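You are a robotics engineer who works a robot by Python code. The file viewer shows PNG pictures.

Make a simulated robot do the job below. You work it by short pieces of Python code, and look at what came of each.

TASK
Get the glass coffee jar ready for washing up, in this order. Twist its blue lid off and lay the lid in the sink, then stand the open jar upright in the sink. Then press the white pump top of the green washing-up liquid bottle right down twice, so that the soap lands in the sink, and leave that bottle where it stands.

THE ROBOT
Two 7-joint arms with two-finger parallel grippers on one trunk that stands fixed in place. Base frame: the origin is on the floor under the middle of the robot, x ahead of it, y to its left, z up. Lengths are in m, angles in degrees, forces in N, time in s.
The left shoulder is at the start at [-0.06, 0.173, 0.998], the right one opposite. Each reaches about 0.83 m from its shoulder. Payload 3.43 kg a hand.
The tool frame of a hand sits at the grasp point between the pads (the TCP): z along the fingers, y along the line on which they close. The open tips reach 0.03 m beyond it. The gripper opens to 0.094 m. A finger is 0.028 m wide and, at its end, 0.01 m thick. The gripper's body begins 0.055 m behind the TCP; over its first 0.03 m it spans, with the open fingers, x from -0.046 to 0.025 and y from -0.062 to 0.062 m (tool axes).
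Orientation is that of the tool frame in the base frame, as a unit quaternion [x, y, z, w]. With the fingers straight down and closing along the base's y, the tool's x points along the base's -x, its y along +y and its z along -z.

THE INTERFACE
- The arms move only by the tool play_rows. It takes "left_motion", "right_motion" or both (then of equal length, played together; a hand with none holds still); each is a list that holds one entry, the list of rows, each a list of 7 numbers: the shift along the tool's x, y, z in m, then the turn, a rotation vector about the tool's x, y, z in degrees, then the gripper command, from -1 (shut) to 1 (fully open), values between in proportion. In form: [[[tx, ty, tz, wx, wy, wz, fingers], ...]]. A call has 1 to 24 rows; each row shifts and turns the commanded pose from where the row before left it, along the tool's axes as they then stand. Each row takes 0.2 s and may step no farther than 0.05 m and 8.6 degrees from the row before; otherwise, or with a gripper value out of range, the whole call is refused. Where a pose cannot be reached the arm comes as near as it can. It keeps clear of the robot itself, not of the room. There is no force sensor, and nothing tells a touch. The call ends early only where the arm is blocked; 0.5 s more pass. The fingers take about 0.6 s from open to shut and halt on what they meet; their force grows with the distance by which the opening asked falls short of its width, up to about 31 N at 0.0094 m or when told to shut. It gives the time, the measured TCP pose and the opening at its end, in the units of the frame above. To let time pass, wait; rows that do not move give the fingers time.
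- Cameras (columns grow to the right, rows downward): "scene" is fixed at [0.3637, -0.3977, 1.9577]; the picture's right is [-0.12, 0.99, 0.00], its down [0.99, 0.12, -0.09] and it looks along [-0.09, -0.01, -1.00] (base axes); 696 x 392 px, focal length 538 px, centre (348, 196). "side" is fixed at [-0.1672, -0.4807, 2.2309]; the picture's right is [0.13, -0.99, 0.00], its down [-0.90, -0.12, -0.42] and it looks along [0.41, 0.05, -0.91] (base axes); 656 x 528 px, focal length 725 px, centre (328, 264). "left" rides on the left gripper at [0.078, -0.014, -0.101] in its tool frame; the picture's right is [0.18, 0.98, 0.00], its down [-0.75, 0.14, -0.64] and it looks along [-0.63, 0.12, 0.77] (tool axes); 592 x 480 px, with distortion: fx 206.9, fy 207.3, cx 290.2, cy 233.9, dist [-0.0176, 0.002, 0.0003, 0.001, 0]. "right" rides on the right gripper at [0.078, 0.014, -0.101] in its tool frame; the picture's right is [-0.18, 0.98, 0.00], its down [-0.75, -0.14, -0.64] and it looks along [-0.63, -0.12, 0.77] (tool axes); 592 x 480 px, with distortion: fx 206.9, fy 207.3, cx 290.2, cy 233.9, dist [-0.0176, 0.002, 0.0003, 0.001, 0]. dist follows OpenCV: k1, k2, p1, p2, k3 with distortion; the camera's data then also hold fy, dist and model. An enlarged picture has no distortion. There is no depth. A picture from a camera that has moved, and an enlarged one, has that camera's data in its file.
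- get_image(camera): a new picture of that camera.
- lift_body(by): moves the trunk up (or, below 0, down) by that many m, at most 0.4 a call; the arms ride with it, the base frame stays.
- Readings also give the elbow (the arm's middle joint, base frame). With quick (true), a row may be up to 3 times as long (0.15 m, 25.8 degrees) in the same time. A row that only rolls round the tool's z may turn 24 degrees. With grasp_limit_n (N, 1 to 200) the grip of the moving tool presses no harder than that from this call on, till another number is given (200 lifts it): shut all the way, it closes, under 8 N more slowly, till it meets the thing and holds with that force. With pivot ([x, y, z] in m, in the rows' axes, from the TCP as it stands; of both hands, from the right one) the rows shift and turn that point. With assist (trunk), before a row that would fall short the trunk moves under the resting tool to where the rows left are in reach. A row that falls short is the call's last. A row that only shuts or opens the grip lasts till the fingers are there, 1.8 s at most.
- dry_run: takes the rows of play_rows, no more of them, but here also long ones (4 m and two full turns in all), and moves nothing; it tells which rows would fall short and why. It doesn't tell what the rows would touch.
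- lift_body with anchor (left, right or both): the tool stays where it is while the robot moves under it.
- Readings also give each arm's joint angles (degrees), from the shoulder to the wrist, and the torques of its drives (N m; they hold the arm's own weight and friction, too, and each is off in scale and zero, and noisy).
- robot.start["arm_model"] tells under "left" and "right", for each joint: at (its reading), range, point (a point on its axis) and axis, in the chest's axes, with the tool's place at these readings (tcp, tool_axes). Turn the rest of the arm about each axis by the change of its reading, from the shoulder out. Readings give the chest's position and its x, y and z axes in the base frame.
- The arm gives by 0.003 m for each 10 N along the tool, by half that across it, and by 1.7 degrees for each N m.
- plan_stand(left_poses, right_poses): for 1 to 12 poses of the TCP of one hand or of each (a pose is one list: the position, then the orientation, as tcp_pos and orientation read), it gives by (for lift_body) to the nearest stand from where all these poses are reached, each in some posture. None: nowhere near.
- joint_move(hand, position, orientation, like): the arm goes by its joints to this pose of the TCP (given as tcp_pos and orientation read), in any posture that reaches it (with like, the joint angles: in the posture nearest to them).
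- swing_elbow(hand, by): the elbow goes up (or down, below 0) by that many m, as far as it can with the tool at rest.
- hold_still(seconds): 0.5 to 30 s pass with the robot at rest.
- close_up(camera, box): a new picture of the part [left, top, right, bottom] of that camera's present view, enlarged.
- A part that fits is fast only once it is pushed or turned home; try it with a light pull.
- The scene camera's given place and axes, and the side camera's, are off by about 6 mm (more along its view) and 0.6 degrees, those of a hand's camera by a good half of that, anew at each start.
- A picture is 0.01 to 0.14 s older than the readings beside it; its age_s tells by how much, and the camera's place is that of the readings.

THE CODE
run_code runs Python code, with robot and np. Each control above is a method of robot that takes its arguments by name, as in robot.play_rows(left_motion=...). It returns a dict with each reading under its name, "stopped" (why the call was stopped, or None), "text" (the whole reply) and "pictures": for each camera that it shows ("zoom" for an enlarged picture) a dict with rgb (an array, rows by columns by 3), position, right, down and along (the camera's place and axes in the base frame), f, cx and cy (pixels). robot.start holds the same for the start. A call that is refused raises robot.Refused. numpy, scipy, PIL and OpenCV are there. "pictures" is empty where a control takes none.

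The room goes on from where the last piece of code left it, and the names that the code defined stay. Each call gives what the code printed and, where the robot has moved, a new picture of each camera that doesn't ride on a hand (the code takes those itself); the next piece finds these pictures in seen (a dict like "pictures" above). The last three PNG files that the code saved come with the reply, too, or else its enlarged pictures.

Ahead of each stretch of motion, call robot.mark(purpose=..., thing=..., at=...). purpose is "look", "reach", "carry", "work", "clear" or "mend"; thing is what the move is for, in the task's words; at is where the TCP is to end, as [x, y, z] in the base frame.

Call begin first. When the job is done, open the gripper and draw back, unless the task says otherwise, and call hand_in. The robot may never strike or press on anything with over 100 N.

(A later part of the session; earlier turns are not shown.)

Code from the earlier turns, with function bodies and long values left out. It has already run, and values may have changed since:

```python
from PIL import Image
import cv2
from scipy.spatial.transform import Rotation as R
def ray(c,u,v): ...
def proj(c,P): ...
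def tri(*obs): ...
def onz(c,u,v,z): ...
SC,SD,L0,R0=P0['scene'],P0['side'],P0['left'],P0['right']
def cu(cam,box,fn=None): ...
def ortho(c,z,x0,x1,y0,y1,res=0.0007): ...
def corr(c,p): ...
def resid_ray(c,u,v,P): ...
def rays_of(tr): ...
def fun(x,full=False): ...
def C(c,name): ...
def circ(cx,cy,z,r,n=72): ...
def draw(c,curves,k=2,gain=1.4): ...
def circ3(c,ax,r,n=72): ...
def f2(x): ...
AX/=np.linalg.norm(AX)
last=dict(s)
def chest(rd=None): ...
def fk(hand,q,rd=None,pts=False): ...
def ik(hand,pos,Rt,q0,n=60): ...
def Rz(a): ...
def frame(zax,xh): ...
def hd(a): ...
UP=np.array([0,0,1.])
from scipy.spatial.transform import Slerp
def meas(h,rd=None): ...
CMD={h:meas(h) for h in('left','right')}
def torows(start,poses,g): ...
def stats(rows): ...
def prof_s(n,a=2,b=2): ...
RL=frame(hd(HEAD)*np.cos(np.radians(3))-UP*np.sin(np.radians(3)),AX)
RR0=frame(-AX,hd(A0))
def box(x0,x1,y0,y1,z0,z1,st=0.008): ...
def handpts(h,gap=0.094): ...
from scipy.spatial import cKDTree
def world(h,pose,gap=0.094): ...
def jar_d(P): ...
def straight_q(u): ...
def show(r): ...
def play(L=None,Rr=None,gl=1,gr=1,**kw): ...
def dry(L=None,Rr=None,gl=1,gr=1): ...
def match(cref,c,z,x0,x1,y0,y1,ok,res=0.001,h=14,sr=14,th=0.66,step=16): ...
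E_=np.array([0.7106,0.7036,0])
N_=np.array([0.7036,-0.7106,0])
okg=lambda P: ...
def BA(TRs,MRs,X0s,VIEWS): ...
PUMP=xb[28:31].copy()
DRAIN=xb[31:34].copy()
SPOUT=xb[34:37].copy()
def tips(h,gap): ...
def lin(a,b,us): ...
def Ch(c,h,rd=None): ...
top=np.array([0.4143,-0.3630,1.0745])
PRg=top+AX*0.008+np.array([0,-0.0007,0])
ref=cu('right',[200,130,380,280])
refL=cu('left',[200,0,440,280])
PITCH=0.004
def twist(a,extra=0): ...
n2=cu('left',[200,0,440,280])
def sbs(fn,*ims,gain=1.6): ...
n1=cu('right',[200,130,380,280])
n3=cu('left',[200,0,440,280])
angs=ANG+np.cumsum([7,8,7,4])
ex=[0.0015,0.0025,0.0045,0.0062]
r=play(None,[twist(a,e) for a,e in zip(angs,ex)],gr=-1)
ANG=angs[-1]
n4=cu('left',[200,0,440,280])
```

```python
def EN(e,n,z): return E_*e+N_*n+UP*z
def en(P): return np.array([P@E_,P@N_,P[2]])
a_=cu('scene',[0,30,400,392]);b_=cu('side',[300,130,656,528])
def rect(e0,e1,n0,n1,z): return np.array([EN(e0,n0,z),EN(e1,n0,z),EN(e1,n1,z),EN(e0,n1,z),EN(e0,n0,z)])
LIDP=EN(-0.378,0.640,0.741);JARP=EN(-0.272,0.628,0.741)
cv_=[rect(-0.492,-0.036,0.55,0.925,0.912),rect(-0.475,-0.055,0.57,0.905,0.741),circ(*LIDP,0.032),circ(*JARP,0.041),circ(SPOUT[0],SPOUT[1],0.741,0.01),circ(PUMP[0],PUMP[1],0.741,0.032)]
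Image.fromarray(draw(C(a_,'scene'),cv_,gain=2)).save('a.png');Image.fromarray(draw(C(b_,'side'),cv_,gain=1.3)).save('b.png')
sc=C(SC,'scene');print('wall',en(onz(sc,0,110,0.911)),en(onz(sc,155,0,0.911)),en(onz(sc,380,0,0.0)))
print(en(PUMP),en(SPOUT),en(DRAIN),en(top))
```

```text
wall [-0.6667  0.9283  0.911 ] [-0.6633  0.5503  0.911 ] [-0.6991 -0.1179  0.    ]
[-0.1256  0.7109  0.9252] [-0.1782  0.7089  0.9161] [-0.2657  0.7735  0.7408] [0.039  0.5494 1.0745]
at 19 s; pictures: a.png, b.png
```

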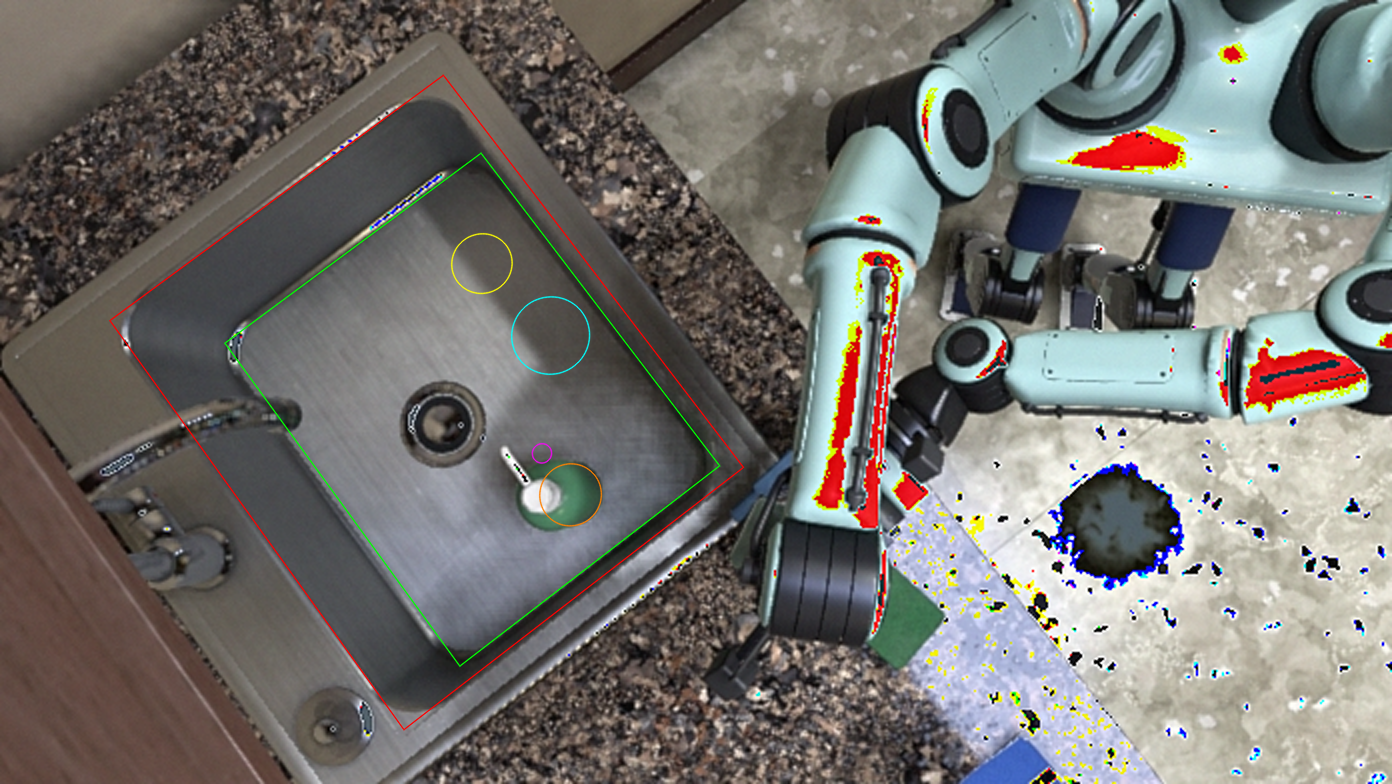

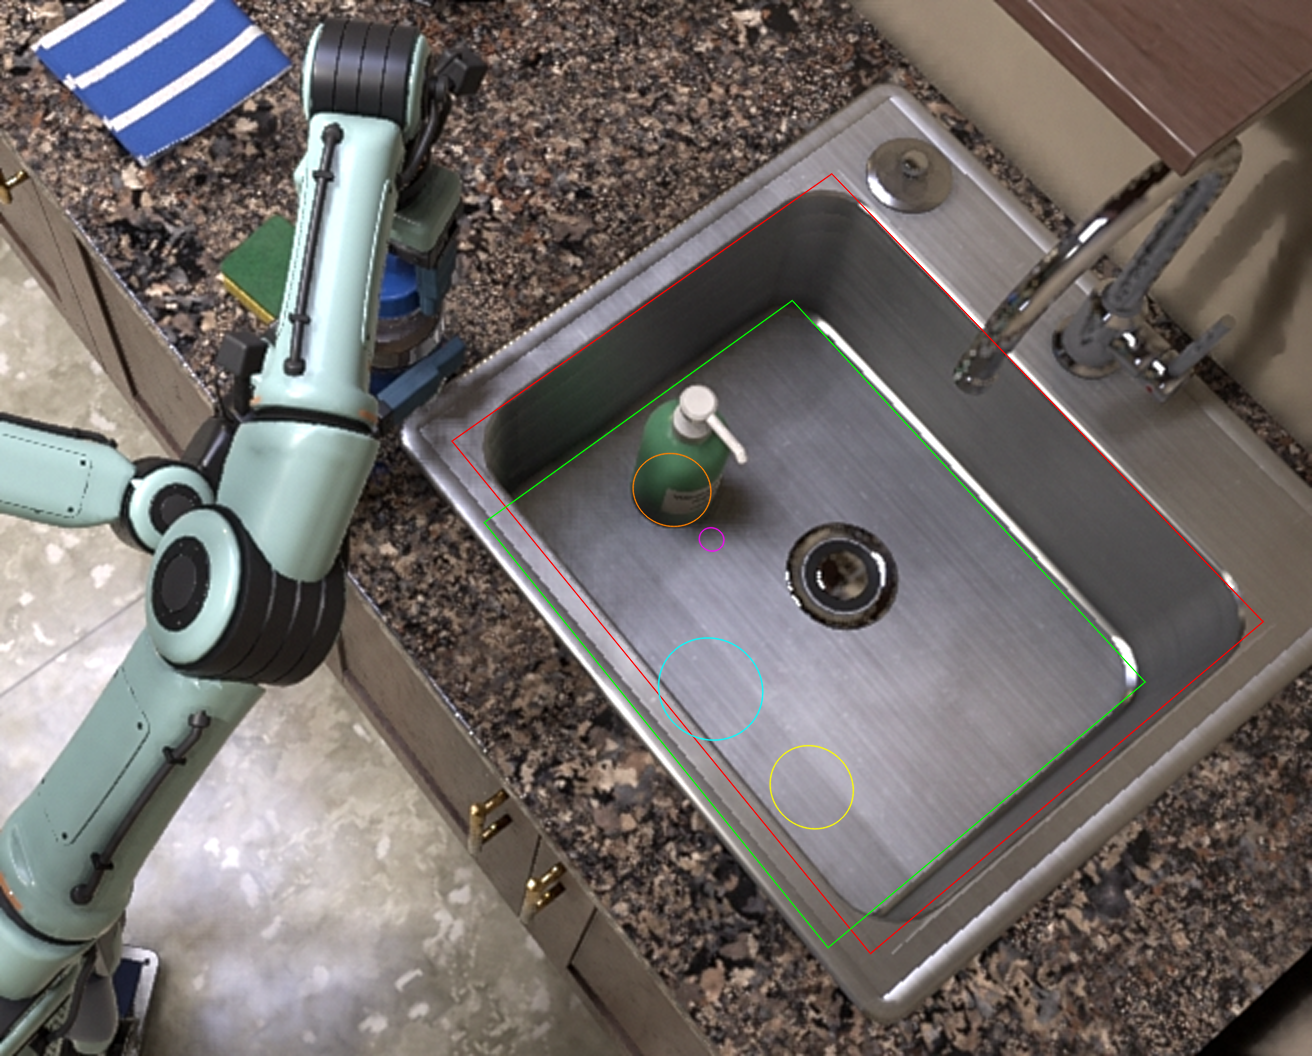

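```python
from scipy.interpolate import CubicSpline,PchipInterpolator
def spline(wps,n,a=2,b=3,wrot=0.003):
    # wps: list of (pos,R); smooth monotone path, even pace
    P=np.array([w[0] for w in wps]);Rs=R.from_matrix([w[1] for w in wps])
    d=np.linalg.norm(np.diff(P,axis=0),axis=1)+1e-4
    t=np.r_[0,np.cumsum(d)];f=PchipInterpolator(t,np.array([en(p) for p in P]));sl=Slerp(t,Rs)
    tt=np.linspace(0,t[-1],400);Q=f(tt);RR=sl(tt)
    dl=np.maximum(np.linalg.norm(np.diff(Q,axis=0),axis=1),wrot*np.degrees((RR[:-1].inv()*RR[1:]).magnitude()))
    L=np.r_[0,np.cumsum(dl)];out=[]
    for u in prof_s(n,a,b):
        x=min(np.interp(u*L[-1],L,tt),t[-1]);q=f(x)
        out.append((np.linalg.solve(np.array([E_,N_,UP]),q),sl(x).as_matrix()))
    out[-1]=wps[-1];return out
def down(a,ax=UP): return frame(-ax,hd(a))
def env_d(P):
    e,n,z=P@E_,P@N_,P[:,2]
    inside=np.minimum(np.minimum(e+0.485,-0.04-e),np.minimum(n-0.56-(0.912-np.minimum(z,0.912))*0.09,0.92-n))
    dcount=np.hypot(np.maximum(np.maximum(inside,0.43-n),0),np.maximum(z-0.915,0))
    tap=np.hypot(np.hypot(e+0.268,np.maximum(0.772-n,0)),np.maximum(1.105-z,0))-0.015
    bot=np.hypot(np.maximum(np.hypot(e+0.1256,n-0.711)-0.035,0),np.maximum(z-0.925,0))
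    return dcount.min().round(3),tap.min().round(3),bot.min().round(3)
def armpts(h,q):
    P=fk(h,q,pts=True)[2];return P
def check(h,poses,gap,other=True,jar=True):
    q=np.array(last[h+'_joint angles']);o='left' if h=='right' else 'right'
    wo=cKDTree(world(o,CMD[o],last[o+'_finger_gap']))
    for a in poses:
        w_=world(h,a,gap);q,e=ik(h,*a,q);P=armpts(h,q)
        fa=np.array([P[3]+(P[5]-P[3])*u for u in np.linspace(0,1,12)])
        print(en(a[0]).round(3),q.round(0),'e%.3f'%e,'env',*env_d(w_),'forearm',env_d(fa)[0],'jar %.3f'%jar_d(w_),'oth %.3f'%wo.query(w_)[0].min())
FL=0.741
LIDP=EN(-0.372,0.647,FL+0.0335);JARP=EN(-0.268,0.640,FL)
p0,R0c=CMD['right']
wps=[(p0,R0c),(p0+AX*0.03,R0c),(EN(-0.03,0.555,1.128),down(333)),(EN(-0.22,0.585,1.07),down(312)),(EN(-0.345,0.632,0.975),down(295)),(EN(-0.372,0.647,0.89),down(292)),(LIDP+UP*0.015,down(292))]
Rp=spline(wps,24,4,4)
check('right',Rp,0.064);dry(None,Rp,gr=-1)
```

```text
[0.04  0.55  1.099] [  29.   29.   50.   46.  -47.  107. -163.] e0.000 env 0.152 0.297 0.208 forearm 0.304 jar 0.000 oth 0.050
[0.04  0.55  1.112] [  26.   30.   49.   41.  -49.  110. -164.] e0.000 env 0.165 0.297 0.218 forearm 0.302 jar 0.008 oth 0.054
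[0.032 0.55  1.125] [  26.   30.   49.   38.  -49.  112. -164.] e0.000 env 0.179 0.289 0.223 forearm 0.304 jar 0.020 oth 0.056
[0.006 0.552 1.127] [  33.   26.   51.   43.  -45.  109. -163.] e0.000 env 0.181 0.265 0.214 forearm 0.315 jar 0.022 oth 0.057
[-0.028  0.555  1.128] [  41.   23.   52.   47.  -40.  107. -163.] e0.000 env 0.183 0.237 0.204 forearm 0.328 jar 0.022 oth 0.061
[-0.06   0.558  1.126] [  49.   20.   52.   50.  -37.  104. -164.] e0.000 env 0.181 0.208 0.196 forearm 0.339 jar 0.030 oth 0.076
[-0.093  0.562  1.12 ] [  56.   17.   52.   53.  -33.  101. -165.] e0.000 env 0.175 0.174 0.188 forearm 0.346 jar 0.057 oth 0.083
[-0.124  0.567  1.11 ] [  62.   16.   51.   55.  -30.   99. -167.] e0.000 env 0.165 0.141 0.181 forearm 0.35 jar 0.080 oth 0.092
[-0.155  0.572  1.099] [  67.   15.   50.   57.  -27.   96. -168.] e0.000 env 0.154 0.113 0.171 forearm 0.349 jar 0.107 oth 0.108
[-0.185  0.577  1.086] [  72.   15.   49.   58.  -25.   94. -169.] e0.000 env 0.141 0.09 0.157 forearm 0.344 jar 0.135 oth 0.127
[-0.214  0.584  1.073] [  75.   16.   47.   58.  -25.   92. -170.] e0.000 env 0.128 0.075 0.145 forearm 0.337 jar 0.162 oth 0.147
[-0.243  0.591  1.059] [  77.   19.   46.   56.  -24.   91. -170.] e0.000 env 0.114 0.067 0.138 forearm 0.326 jar 0.184 oth 0.169
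[-0.271  0.601  1.043] [  78.   22.   45.   53.  -25.   91. -170.] e0.000 env 0.1 0.056 0.135 forearm 0.311 jar 0.207 oth 0.193
[-0.297  0.611  1.025] [  78.   26.   43.   49.  -26.   90. -170.] e0.000 env 0.085 0.058 0.137 forearm 0.292 jar 0.231 oth 0.213
[-0.321  0.621  1.005] [  77.   30.   42.   44.  -28.   90. -170.] e0.000 env 0.07 0.071 0.143 forearm 0.271 jar 0.254 oth 0.229
[-0.342  0.63   0.981] [  77.   34.   40.   40.  -29.   90. -169.] e0.000 env 0.056 0.077 0.147 forearm 0.248 jar 0.268 oth 0.245
[-0.356  0.638  0.952] [  76.   38.   39.   37.  -30.   88. -169.] e0.000 env 0.05 0.077 0.151 forearm 0.225 jar 0.283 oth 0.259
[-0.367  0.644  0.921] [  76.   42.   38.   35.  -31.   86. -169.] e0.000 env 0.05 0.082 0.157 forearm 0.203 jar 0.294 oth 0.270
[-0.372  0.647  0.889] [  76.   44.   38.   37.  -31.   83. -167.] e0.000 env 0.035 0.084 0.152 forearm 0.181 jar 0.296 oth 0.275
[-0.372  0.647  0.856] [  77.   46.   38.   41.  -31.   78. -167.] e0.000 env 0.019 0.084 0.151 forearm 0.155 jar 0.295 oth 0.275
[-0.372  0.647  0.829] [  77.   48.   37.   42.  -32.   75. -166.] e0.000 env 0.017 0.087 0.151 forearm 0.133 jar 0.295 oth 0.275
[-0.372  0.647  0.809] [  77.   49.   37.   43.  -32.   72. -166.] e0.000 env 0.015 0.094 0.151 forearm 0.116 jar 0.295 oth 0.276
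[-0.372  0.647  0.796] [  77.   50.   37.   43.  -33.   71. -166.] e0.000 env 0.014 0.1 0.151 forearm 0.104 jar 0.295 oth 0.278
[-0.372  0.647  0.79 ] [  77.   51.   36.   43.  -33.   71. -165.] e0.000 env 0.013 0.104 0.151 forearm 0.099 jar 0.295 oth 0.279
(24, np.float64(0.0331), np.float64(3.63))
every row is in reach
at 19 s; pictures: scene, side
```

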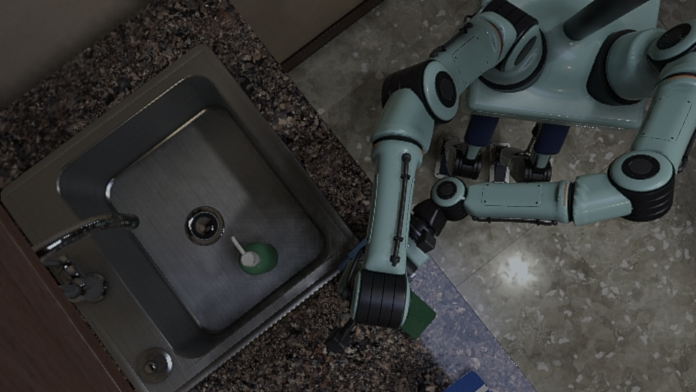

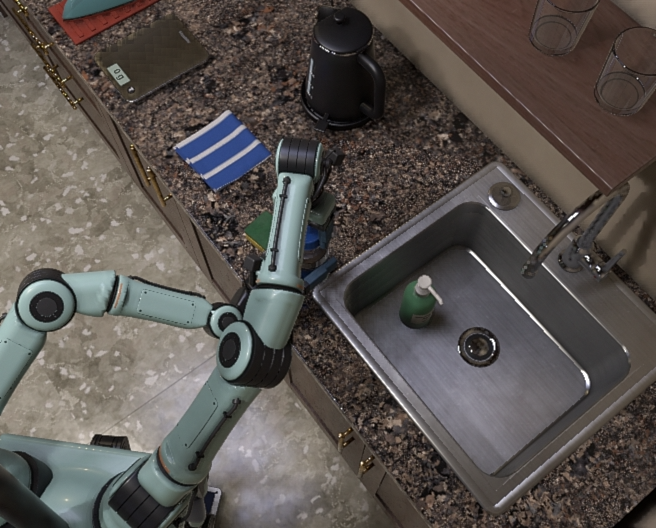

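```python
LIDP=EN(-0.366,0.654,FL+0.0335);JARP=EN(-0.262,0.640,FL)
wps=[(p0,R0c),(p0+AX*0.034,R0c),(EN(-0.03,0.553,1.132),down(329)),(EN(-0.21,0.585,1.07),down(305)),(EN(-0.340,0.635,0.975),down(292)),(EN(-0.366,0.654,0.89),down(293)),(LIDP+UP*0.014,down(294))]
Rp=spline(wps,24,4,4)
t=dry(None,Rp,gr=-1)
if t=='every row is in reach':
    robot.mark(purpose='carry',thing='blue lid into the sink',at=[float(a) for a in LIDP])
    r=play(None,Rp,gr=-1)
    iR=robot.get_image(camera='right')['pictures']['right']
    Image.fromarray(draw(Ch(iR,'right'),[circ(LIDP[0],LIDP[1],FL,0.032),circ(*DRAIN,0.046)],gain=2)).save('a.png')
    jl=cu('left',[200,0,440,280],'b.png')
```

```text
(24, np.float64(0.0333), np.float64(4.52))
every row is in reach
stopped None t 24.5
left [ 0.4102 -0.3619  0.9841] err mm [-0.9  0.6  0.4] deg [ 0.2 -0.2 -0.1] gap 0.0809 
  q [-32.2, 66.3, 31.0, 83.1, 12.9, -51.4, 125.8] tau [-6.0, -16.67, 6.47, -4.58, -0.81, -0.69, 0.07] el [0.2136, 0.0374, 1.1169]
right [ 0.2012 -0.722   0.7875] err mm [ 1.1  0.3 -1. ] deg [0.2 0.  0.1] gap 0.064 
  q [75.1, 53.2, 37.9, 39.5, -35.0, 72.5, -167.0] tau [-0.98, -19.66, 2.01, -4.81, -0.16, -0.12, 0.15] el [0.0398, -0.4774, 1.0532]
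chest [-0.0897, -0.0005, 1.0021]
at 24 s; pictures: scene, side, a.png, b.png
```

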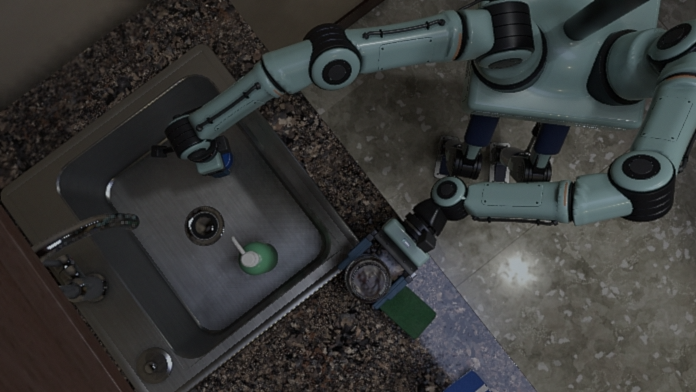

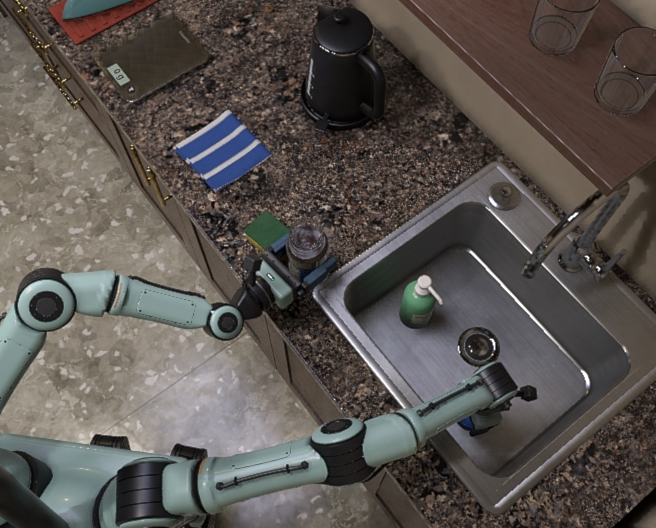

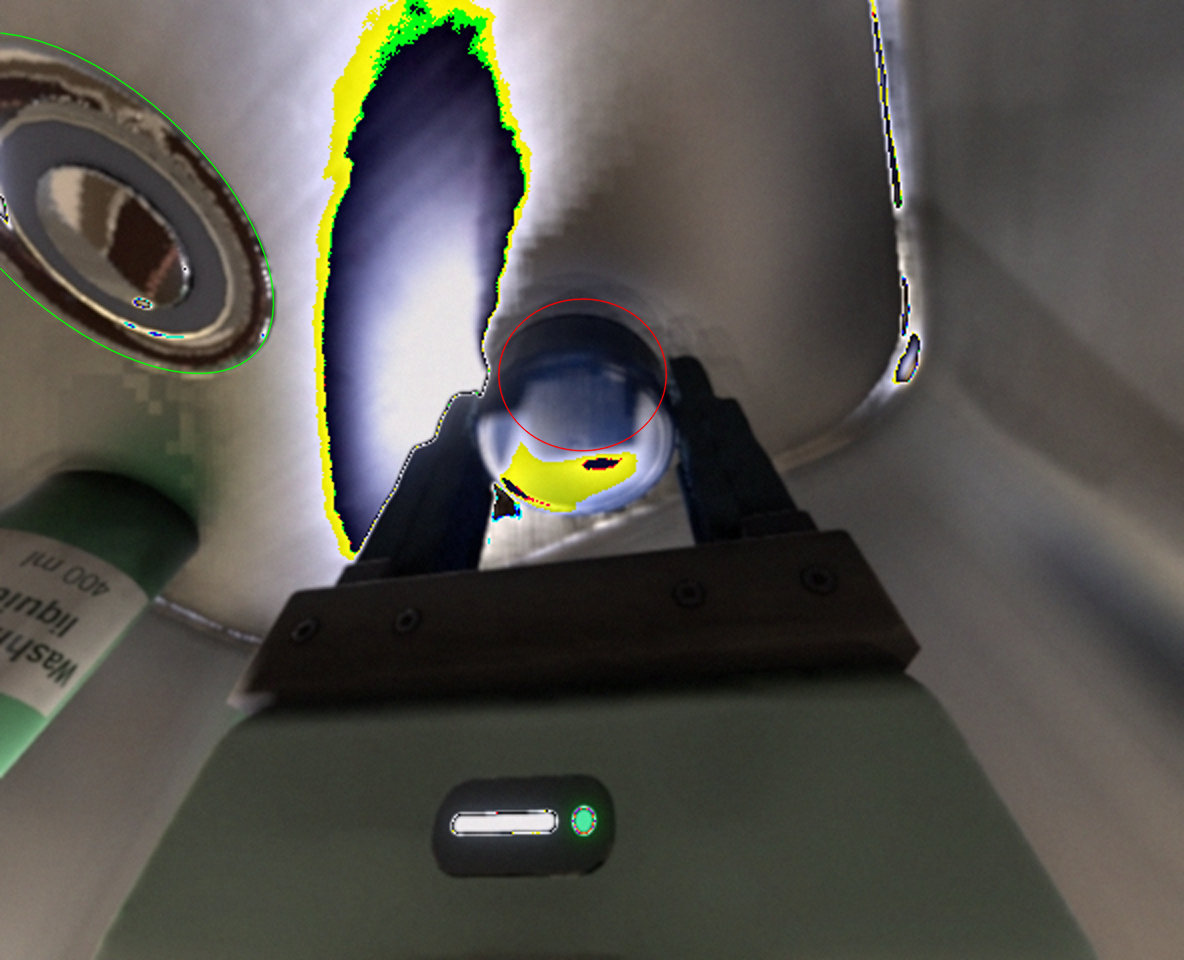

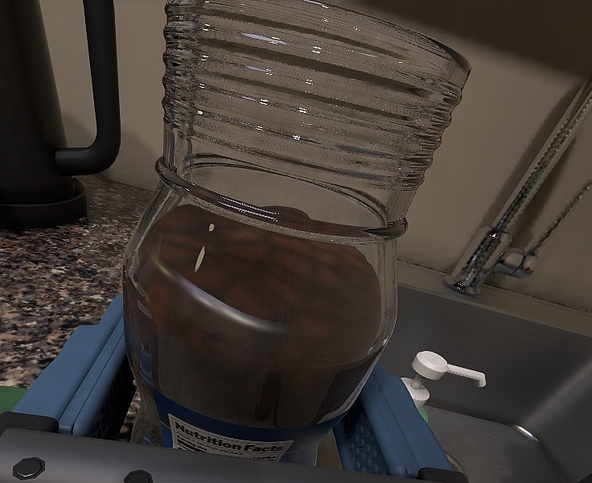

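```python
def draw(c,curves,k=2,gain=1.4):
    im=cv2.resize(np.clip(c['rgb']*float(gain),0,255).astype(np.uint8),None,fx=k,fy=k,interpolation=cv2.INTER_CUBIC)
    cols=[(255,0,0),(0,255,0),(255,255,0),(0,255,255),(255,0,255),(255,128,0),(255,255,255)]
    for n,cv in enumerate(curves):
        uv=proj(c,cv)*k-0.5
        if len(uv)==1: cv2.circle(im,tuple(int(round(a)) for a in uv[0]),4,cols[n%7],1)
        else: cv2.polylines(im,[np.round(uv*16).astype(np.int32)],False,cols[n%7],1,cv2.LINE_AA,4)
    return im
pre=cu('right',[200,110,380,280])
r=play(None,lin(CMD['right'],(LIDP-UP*0.002,down(294)),[0.4,0.7,0.9,1]),gr=-1)
post=cu('right',[200,110,380,280]);sbs('a.png',pre['rgb'],post['rgb'],gain=1.5)
zs=cu('side',[430,380,520,460],'b.png')
```

```text
stopped None t 25.6
left [ 0.4102 -0.3619  0.9841] err mm [-0.9  0.6  0.4] deg [ 0.2 -0.1 -0.1] gap 0.0809 
  q [-32.2, 66.3, 31.0, 83.1, 12.9, -51.4, 125.8] tau [-5.98, -16.84, 6.36, -4.42, -0.83, -0.68, 0.09] el [0.2136, 0.0374, 1.1169]
right [ 0.2009 -0.7232  0.7727] err mm [ 0.8 -0.9  0.2] deg [0.2 0.  0.1] gap 0.064 
  q [74.9, 54.9, 37.4, 38.9, -35.2, 71.3, -167.2] tau [-1.05, -19.95, 1.98, -5.23, -0.18, 0.03, 0.07] el [0.0413, -0.4788, 1.042]
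chest [-0.0897, -0.0005, 1.0021]
at 26 s; pictures: scene, side, a.png, b.png
```

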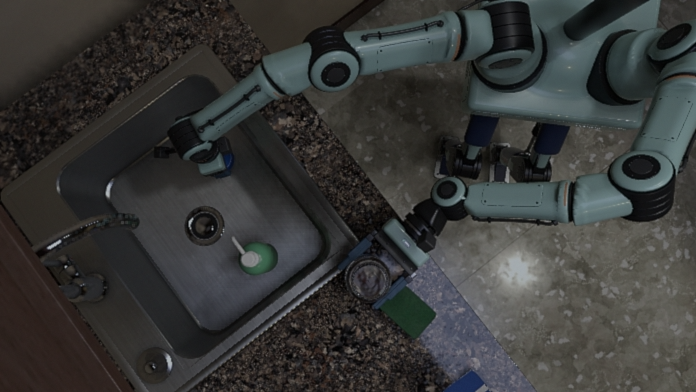

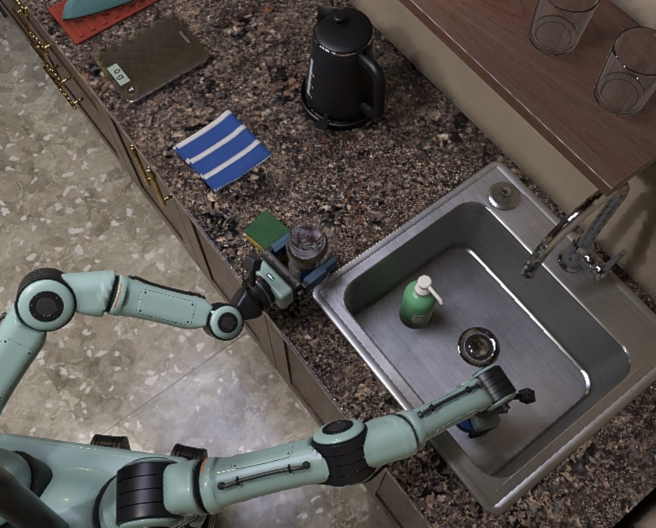

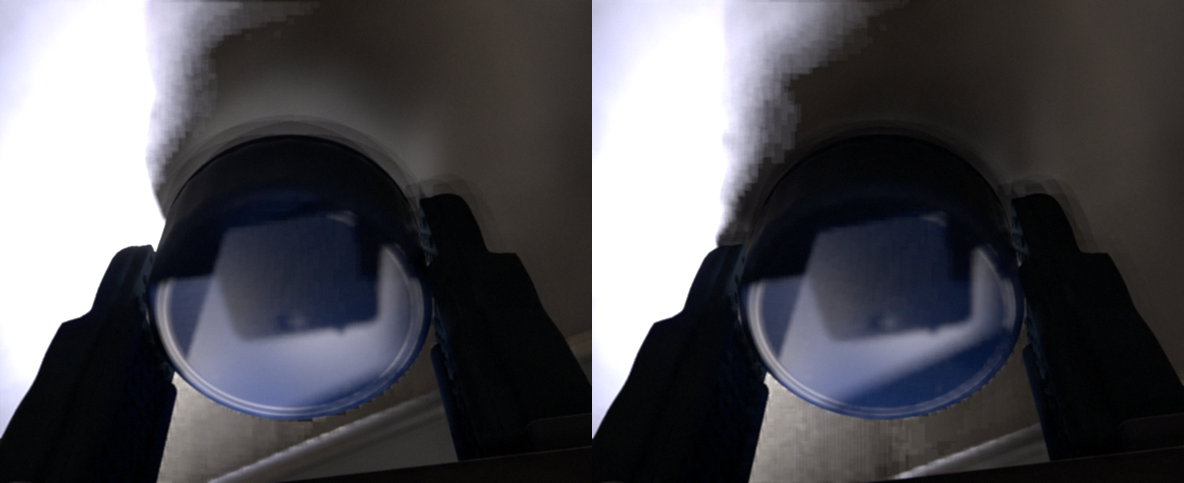

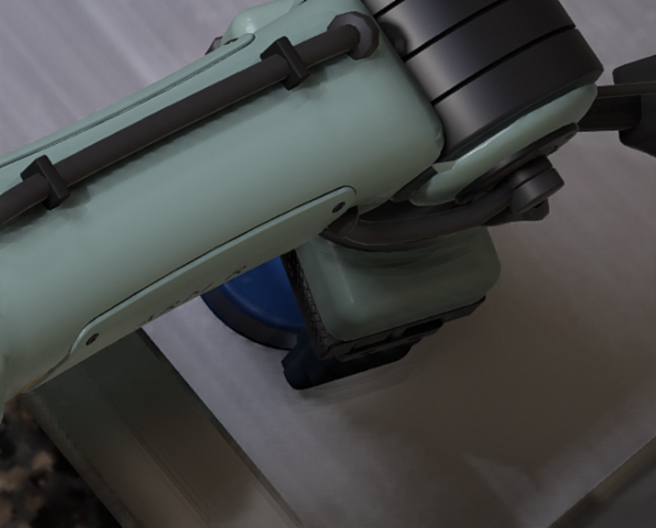

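```python
f1=cu('right',[0,0,220,330]);f1c=Ch(f1,'right')
cv_=[circ(DRAIN[0],DRAIN[1],0.7408,0.0455),circ(PUMP[0],PUMP[1],0.7408,0.031),circ(PUMP[0],PUMP[1],0.735,0.031)]
Image.fromarray(draw(f1c,cv_,gain=2,k=2)).save('a.png')
sbs('b.png',cv2.resize(pre['rgb'][330:440,160:420],None,fx=2.5,fy=2.5),cv2.resize(post['rgb'][330:440,160:420],None,fx=2.5,fy=2.5))
```

```text
at 26 s; pictures: a.png, b.png
```

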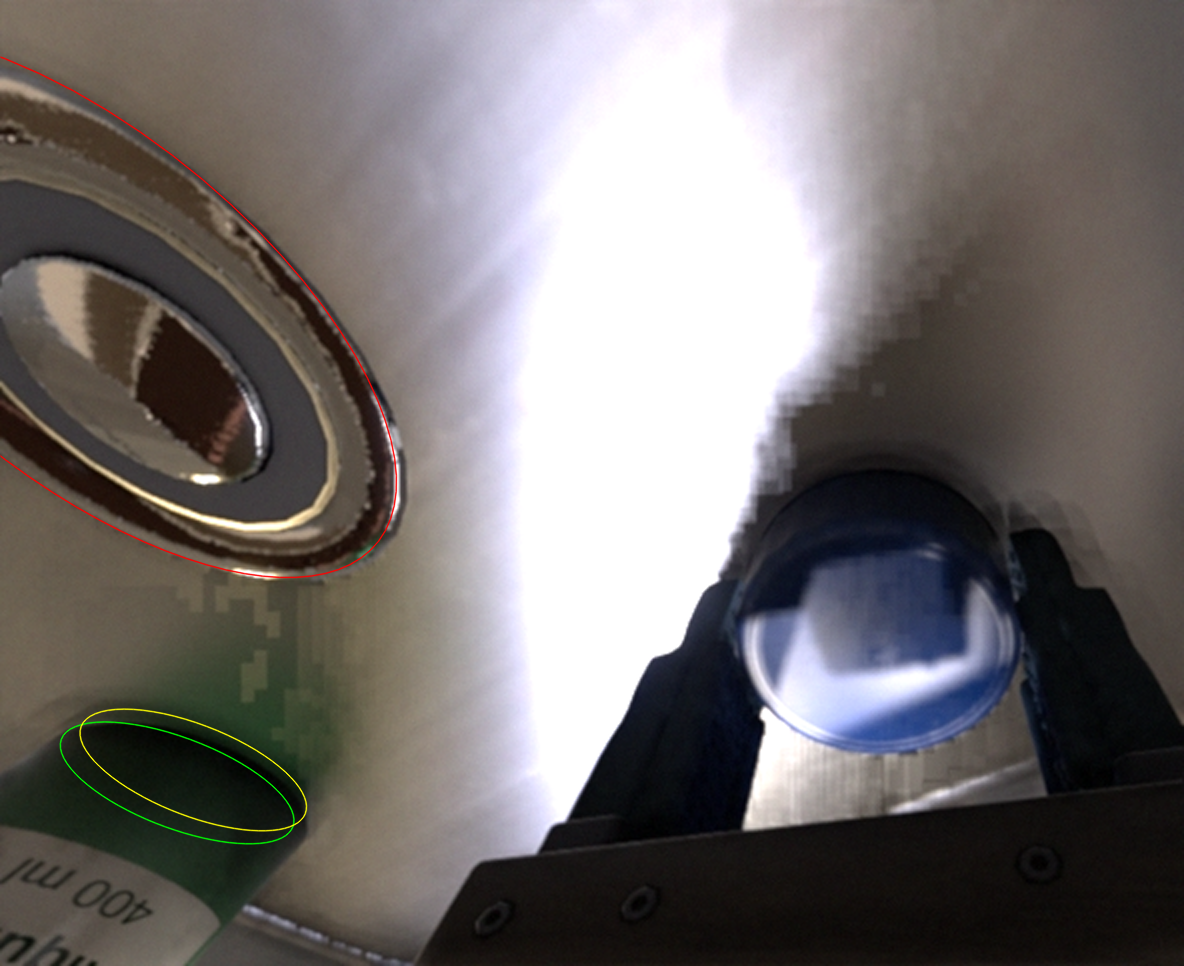

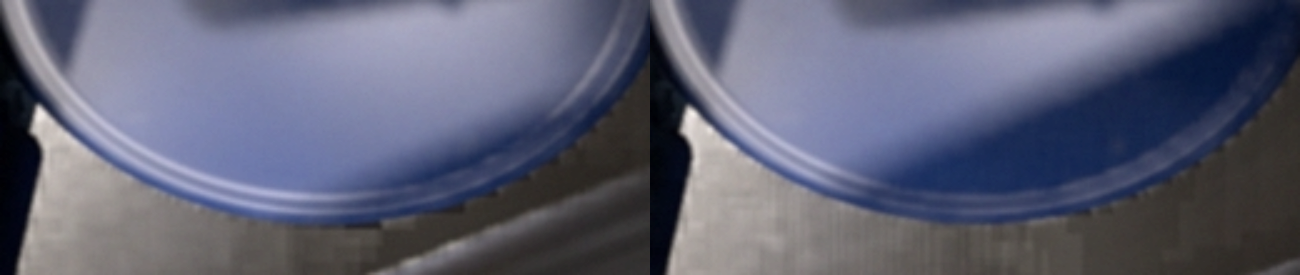

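```python
def lean(a,t,ax=UP):
    # fingers down along -ax, camera side toward heading a, tips leaning t degrees toward that heading
    R0_=down(a,ax);return R0_@R.from_euler('y',t,degrees=True).as_matrix()
print(lean(290,12)[:,2],hd(290))
RIM=np.array([0.4155,-0.3620,1.072])
RJ=lean(290,12,AX)
PJ=RIM-AX*0.011-RJ[:,2]*0.019
pl=(CMD['right'][0]-UP*0.0015,CMD['right'][1])
wps=[pl,(EN(-0.366,0.654,0.87),down(293)),(EN(-0.335,0.630,0.98),lean(290,3)),(EN(-0.2,0.58,1.085),lean(290,8)),(EN(-0.05,0.552,1.133),lean(290,11)),(PJ+AX*0.052,RJ)]
Rp=[pl,pl]+spline(wps,22,2,3)
gr=[-1]+[0.8]*23
LB=(CMD['left'][0]-RL[:,2]*0.125+UP*0.012,RL)
Lp=[CMD['left']]*5+lin(CMD['left'],LB,prof_s(9,2,2));Lp+=[LB]*(24-len(Lp))
gl=[-1]+[1]*23
check('right',Rp,0.085);dry(Lp,Rp,gl,gr)
```

```text
[ 0.0711 -0.1954 -0.9781] [ 0.342  -0.9397  0.    ]
[-0.366  0.654  0.771] [  75.   55.   37.   40.  -35.   71. -167.] e0.000 env 0.02 0.107 0.143 forearm 0.082 jar 0.291 oth 0.279
[-0.366  0.654  0.771] [  75.   55.   37.   40.  -35.   71. -167.] e0.000 env 0.02 0.107 0.143 forearm 0.082 jar 0.291 oth 0.279
[-0.366  0.654  0.782] [  75.   53.   38.   40.  -35.   72. -167.] e0.000 env 0.021 0.1 0.143 forearm 0.091 jar 0.291 oth 0.276
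[-0.366  0.654  0.805] [  76.   51.   38.   40.  -34.   74. -167.] e0.000 env 0.023 0.087 0.143 forearm 0.111 jar 0.291 oth 0.273
[-0.366  0.654  0.838] [  76.   49.   39.   39.  -34.   77. -167.] e0.000 env 0.025 0.076 0.143 forearm 0.139 jar 0.291 oth 0.271
[-0.366  0.654  0.872] [  75.   47.   39.   36.  -33.   82. -167.] e0.000 env 0.029 0.074 0.143 forearm 0.166 jar 0.291 oth 0.271
[-0.362  0.651  0.905] [  76.   43.   40.   38.  -32.   83. -166.] e0.000 env 0.049 0.075 0.14 forearm 0.195 jar 0.288 oth 0.266
[-0.354  0.643  0.936] [  77.   38.   40.   42.  -31.   83. -164.] e0.000 env 0.047 0.076 0.134 forearm 0.224 jar 0.279 oth 0.256
[-0.342  0.634  0.966] [  79.   33.   41.   47.  -29.   83. -161.] e0.000 env 0.045 0.077 0.131 forearm 0.251 jar 0.266 oth 0.243
[-0.326  0.625  0.994] [  81.   28.   43.   51.  -28.   83. -159.] e0.000 env 0.058 0.082 0.132 forearm 0.277 jar 0.252 oth 0.229
[-0.305  0.615  1.018] [  81.   23.   44.   56.  -26.   82. -157.] e0.000 env 0.075 0.079 0.13 forearm 0.3 jar 0.234 oth 0.212
[-0.28   0.605  1.039] [  82.   18.   45.   60.  -24.   82. -155.] e0.000 env 0.093 0.074 0.128 forearm 0.32 jar 0.208 oth 0.195
[-0.253  0.596  1.056] [  81.   14.   46.   63.  -23.   81. -152.] e0.000 env 0.11 0.076 0.13 forearm 0.336 jar 0.182 oth 0.175
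[-0.225  0.587  1.072] [  80.   11.   47.   66.  -23.   81. -149.] e0.000 env 0.126 0.086 0.137 forearm 0.351 jar 0.157 oth 0.153
[-0.196  0.579  1.087] [  78.    8.   48.   68.  -23.   82. -145.] e0.000 env 0.14 0.103 0.148 forearm 0.363 jar 0.134 oth 0.133
[-0.166  0.572  1.101] [  74.    7.   49.   68.  -25.   84. -140.] e0.000 env 0.154 0.123 0.162 forearm 0.372 jar 0.113 oth 0.114
[-0.136  0.565  1.114] [  70.    7.   51.   67.  -28.   86. -135.] e0.000 env 0.167 0.143 0.178 forearm 0.379 jar 0.086 oth 0.101
[-0.105  0.559  1.124] [  65.    8.   53.   66.  -32.   89. -130.] e0.000 env 0.177 0.164 0.196 forearm 0.381 jar 0.064 oth 0.097
[-0.072  0.555  1.131] [  58.   10.   55.   64.  -37.   92. -124.] e0.000 env 0.184 0.187 0.212 forearm 0.378 jar 0.038 oth 0.100
[-0.039  0.551  1.133] [  50.   14.   56.   62.  -42.   95. -118.] e0.000 env 0.186 0.213 0.223 forearm 0.369 jar 0.025 oth 0.096
[-0.006  0.548  1.133] [  42.   18.   56.   59.  -49.   99. -112.] e0.000 env 0.185 0.241 0.232 forearm 0.353 jar 0.025 oth 0.086
[0.019 0.547 1.132] [  35.   22.   55.   56.  -53.  102. -110.] e0.000 env 0.184 0.263 0.239 forearm 0.34 jar 0.025 oth 0.068
[0.036 0.546 1.132] [  30.   24.   54.   53.  -56.  104. -108.] e0.000 env 0.183 0.278 0.245 forearm 0.332 jar 0.026 oth 0.059
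[0.044 0.546 1.131] [  28.   25.   54.   52.  -58.  105. -108.] e0.000 env 0.182 0.285 0.248 forearm 0.328 jar 0.027 oth 0.056
(24, np.float64(0.018), np.float64(0.0))
(24, np.float64(0.0335), np.float64(1.2))
every row is in reach
at 26 s; pictures: scene, side
```

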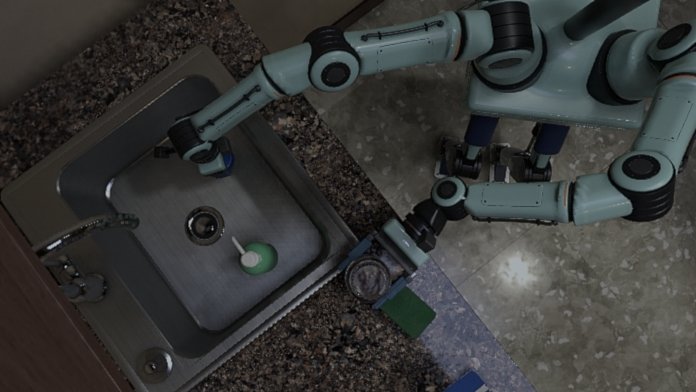

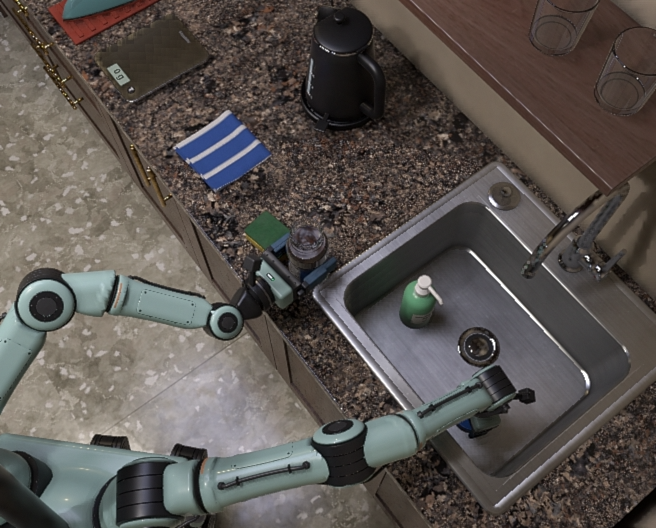

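```python
robot.mark(purpose='clear',thing='blue lid in the sink',at=[float(a) for a in pl[0]])
r=play(None,Rp[:2],gr=gr[:2])
robot.mark(purpose='reach',thing='open coffee jar',at=[float(a) for a in PJ])
Lp2=[CMD['left']]*4+lin(CMD['left'],LB,prof_s(9,2,2));Lp2+=[LB]*(22-len(Lp2))
r=play(Lp2,Rp[2:],gl=1,gr=0.8)
jl=cu('left',[200,20,420,260]);jr=cu('right',[190,60,390,260])
def jarcs(RIM,AX): return [circ3(RIM-AX*h_,AX,r_) for h_,r_ in [(0,0.029),(0.0285,0.0315),(0.0625,0.040),(0.0895,0.036),(0.1225,0.0405),(0.1595,0.0385)]]
Image.fromarray(draw(Ch(jl,'left'),jarcs(RIM,AX),gain=1.6)).save('a.png')
Image.fromarray(draw(Ch(jr,'right'),jarcs(RIM,AX),gain=1.5)).save('b.png')
```

```text
stopped None t 26.2
left [ 0.4102 -0.3619  0.9841] err mm [-0.9  0.6  0.4] deg [ 0.1 -0.2 -0. ] gap 0.0809 
  q [-32.2, 66.3, 31.0, 83.1, 12.9, -51.4, 125.8] tau [-6.05, -16.46, 6.38, -4.67, -0.83, -0.76, 0.09] el [0.2136, 0.0374, 1.1169]
right [ 0.2008 -0.723   0.7703] err mm [ 0.7 -0.7 -0.7] deg [0.2 0.  0.1] gap 0.085 
  q [74.8, 55.1, 37.3, 38.8, -35.3, 71.2, -167.3] tau [-0.83, -20.06, 2.0, -4.95, -0.16, -0.15, 0.13] el [0.0445, -0.4801, 1.043]
chest [-0.0897, -0.0005, 1.0021]
stopped None t 31.1
left [ 0.3146 -0.284   1.0018] err mm [-0.9 -1.7 -0.4] deg [ 0.1 -0.3  0.1] gap 0.094 
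  q [-28.8, 52.0, 34.0, 115.5, 16.0, -69.7, 130.7] tau [-4.41, -13.06, 5.67, -3.63, -0.83, -0.66, 0.0] el [0.1996, 0.0937, 1.1783]
right [ 0.4142 -0.3558  1.1322] err mm [-1.5  0.8  0.7] deg [-0.1 -0.1 -0.3] gap 0.085 
  q [27.6, 24.7, 52.3, 52.3, -56.6, 104.3, -107.7] tau [-4.82, -14.65, 3.03, -4.36, -0.49, 0.02, 0.15] el [0.1238, -0.3154, 1.2237]
chest [-0.0895, 0.0006, 1.0039]
at 31 s; pictures: scene, side, a.png, b.png
```

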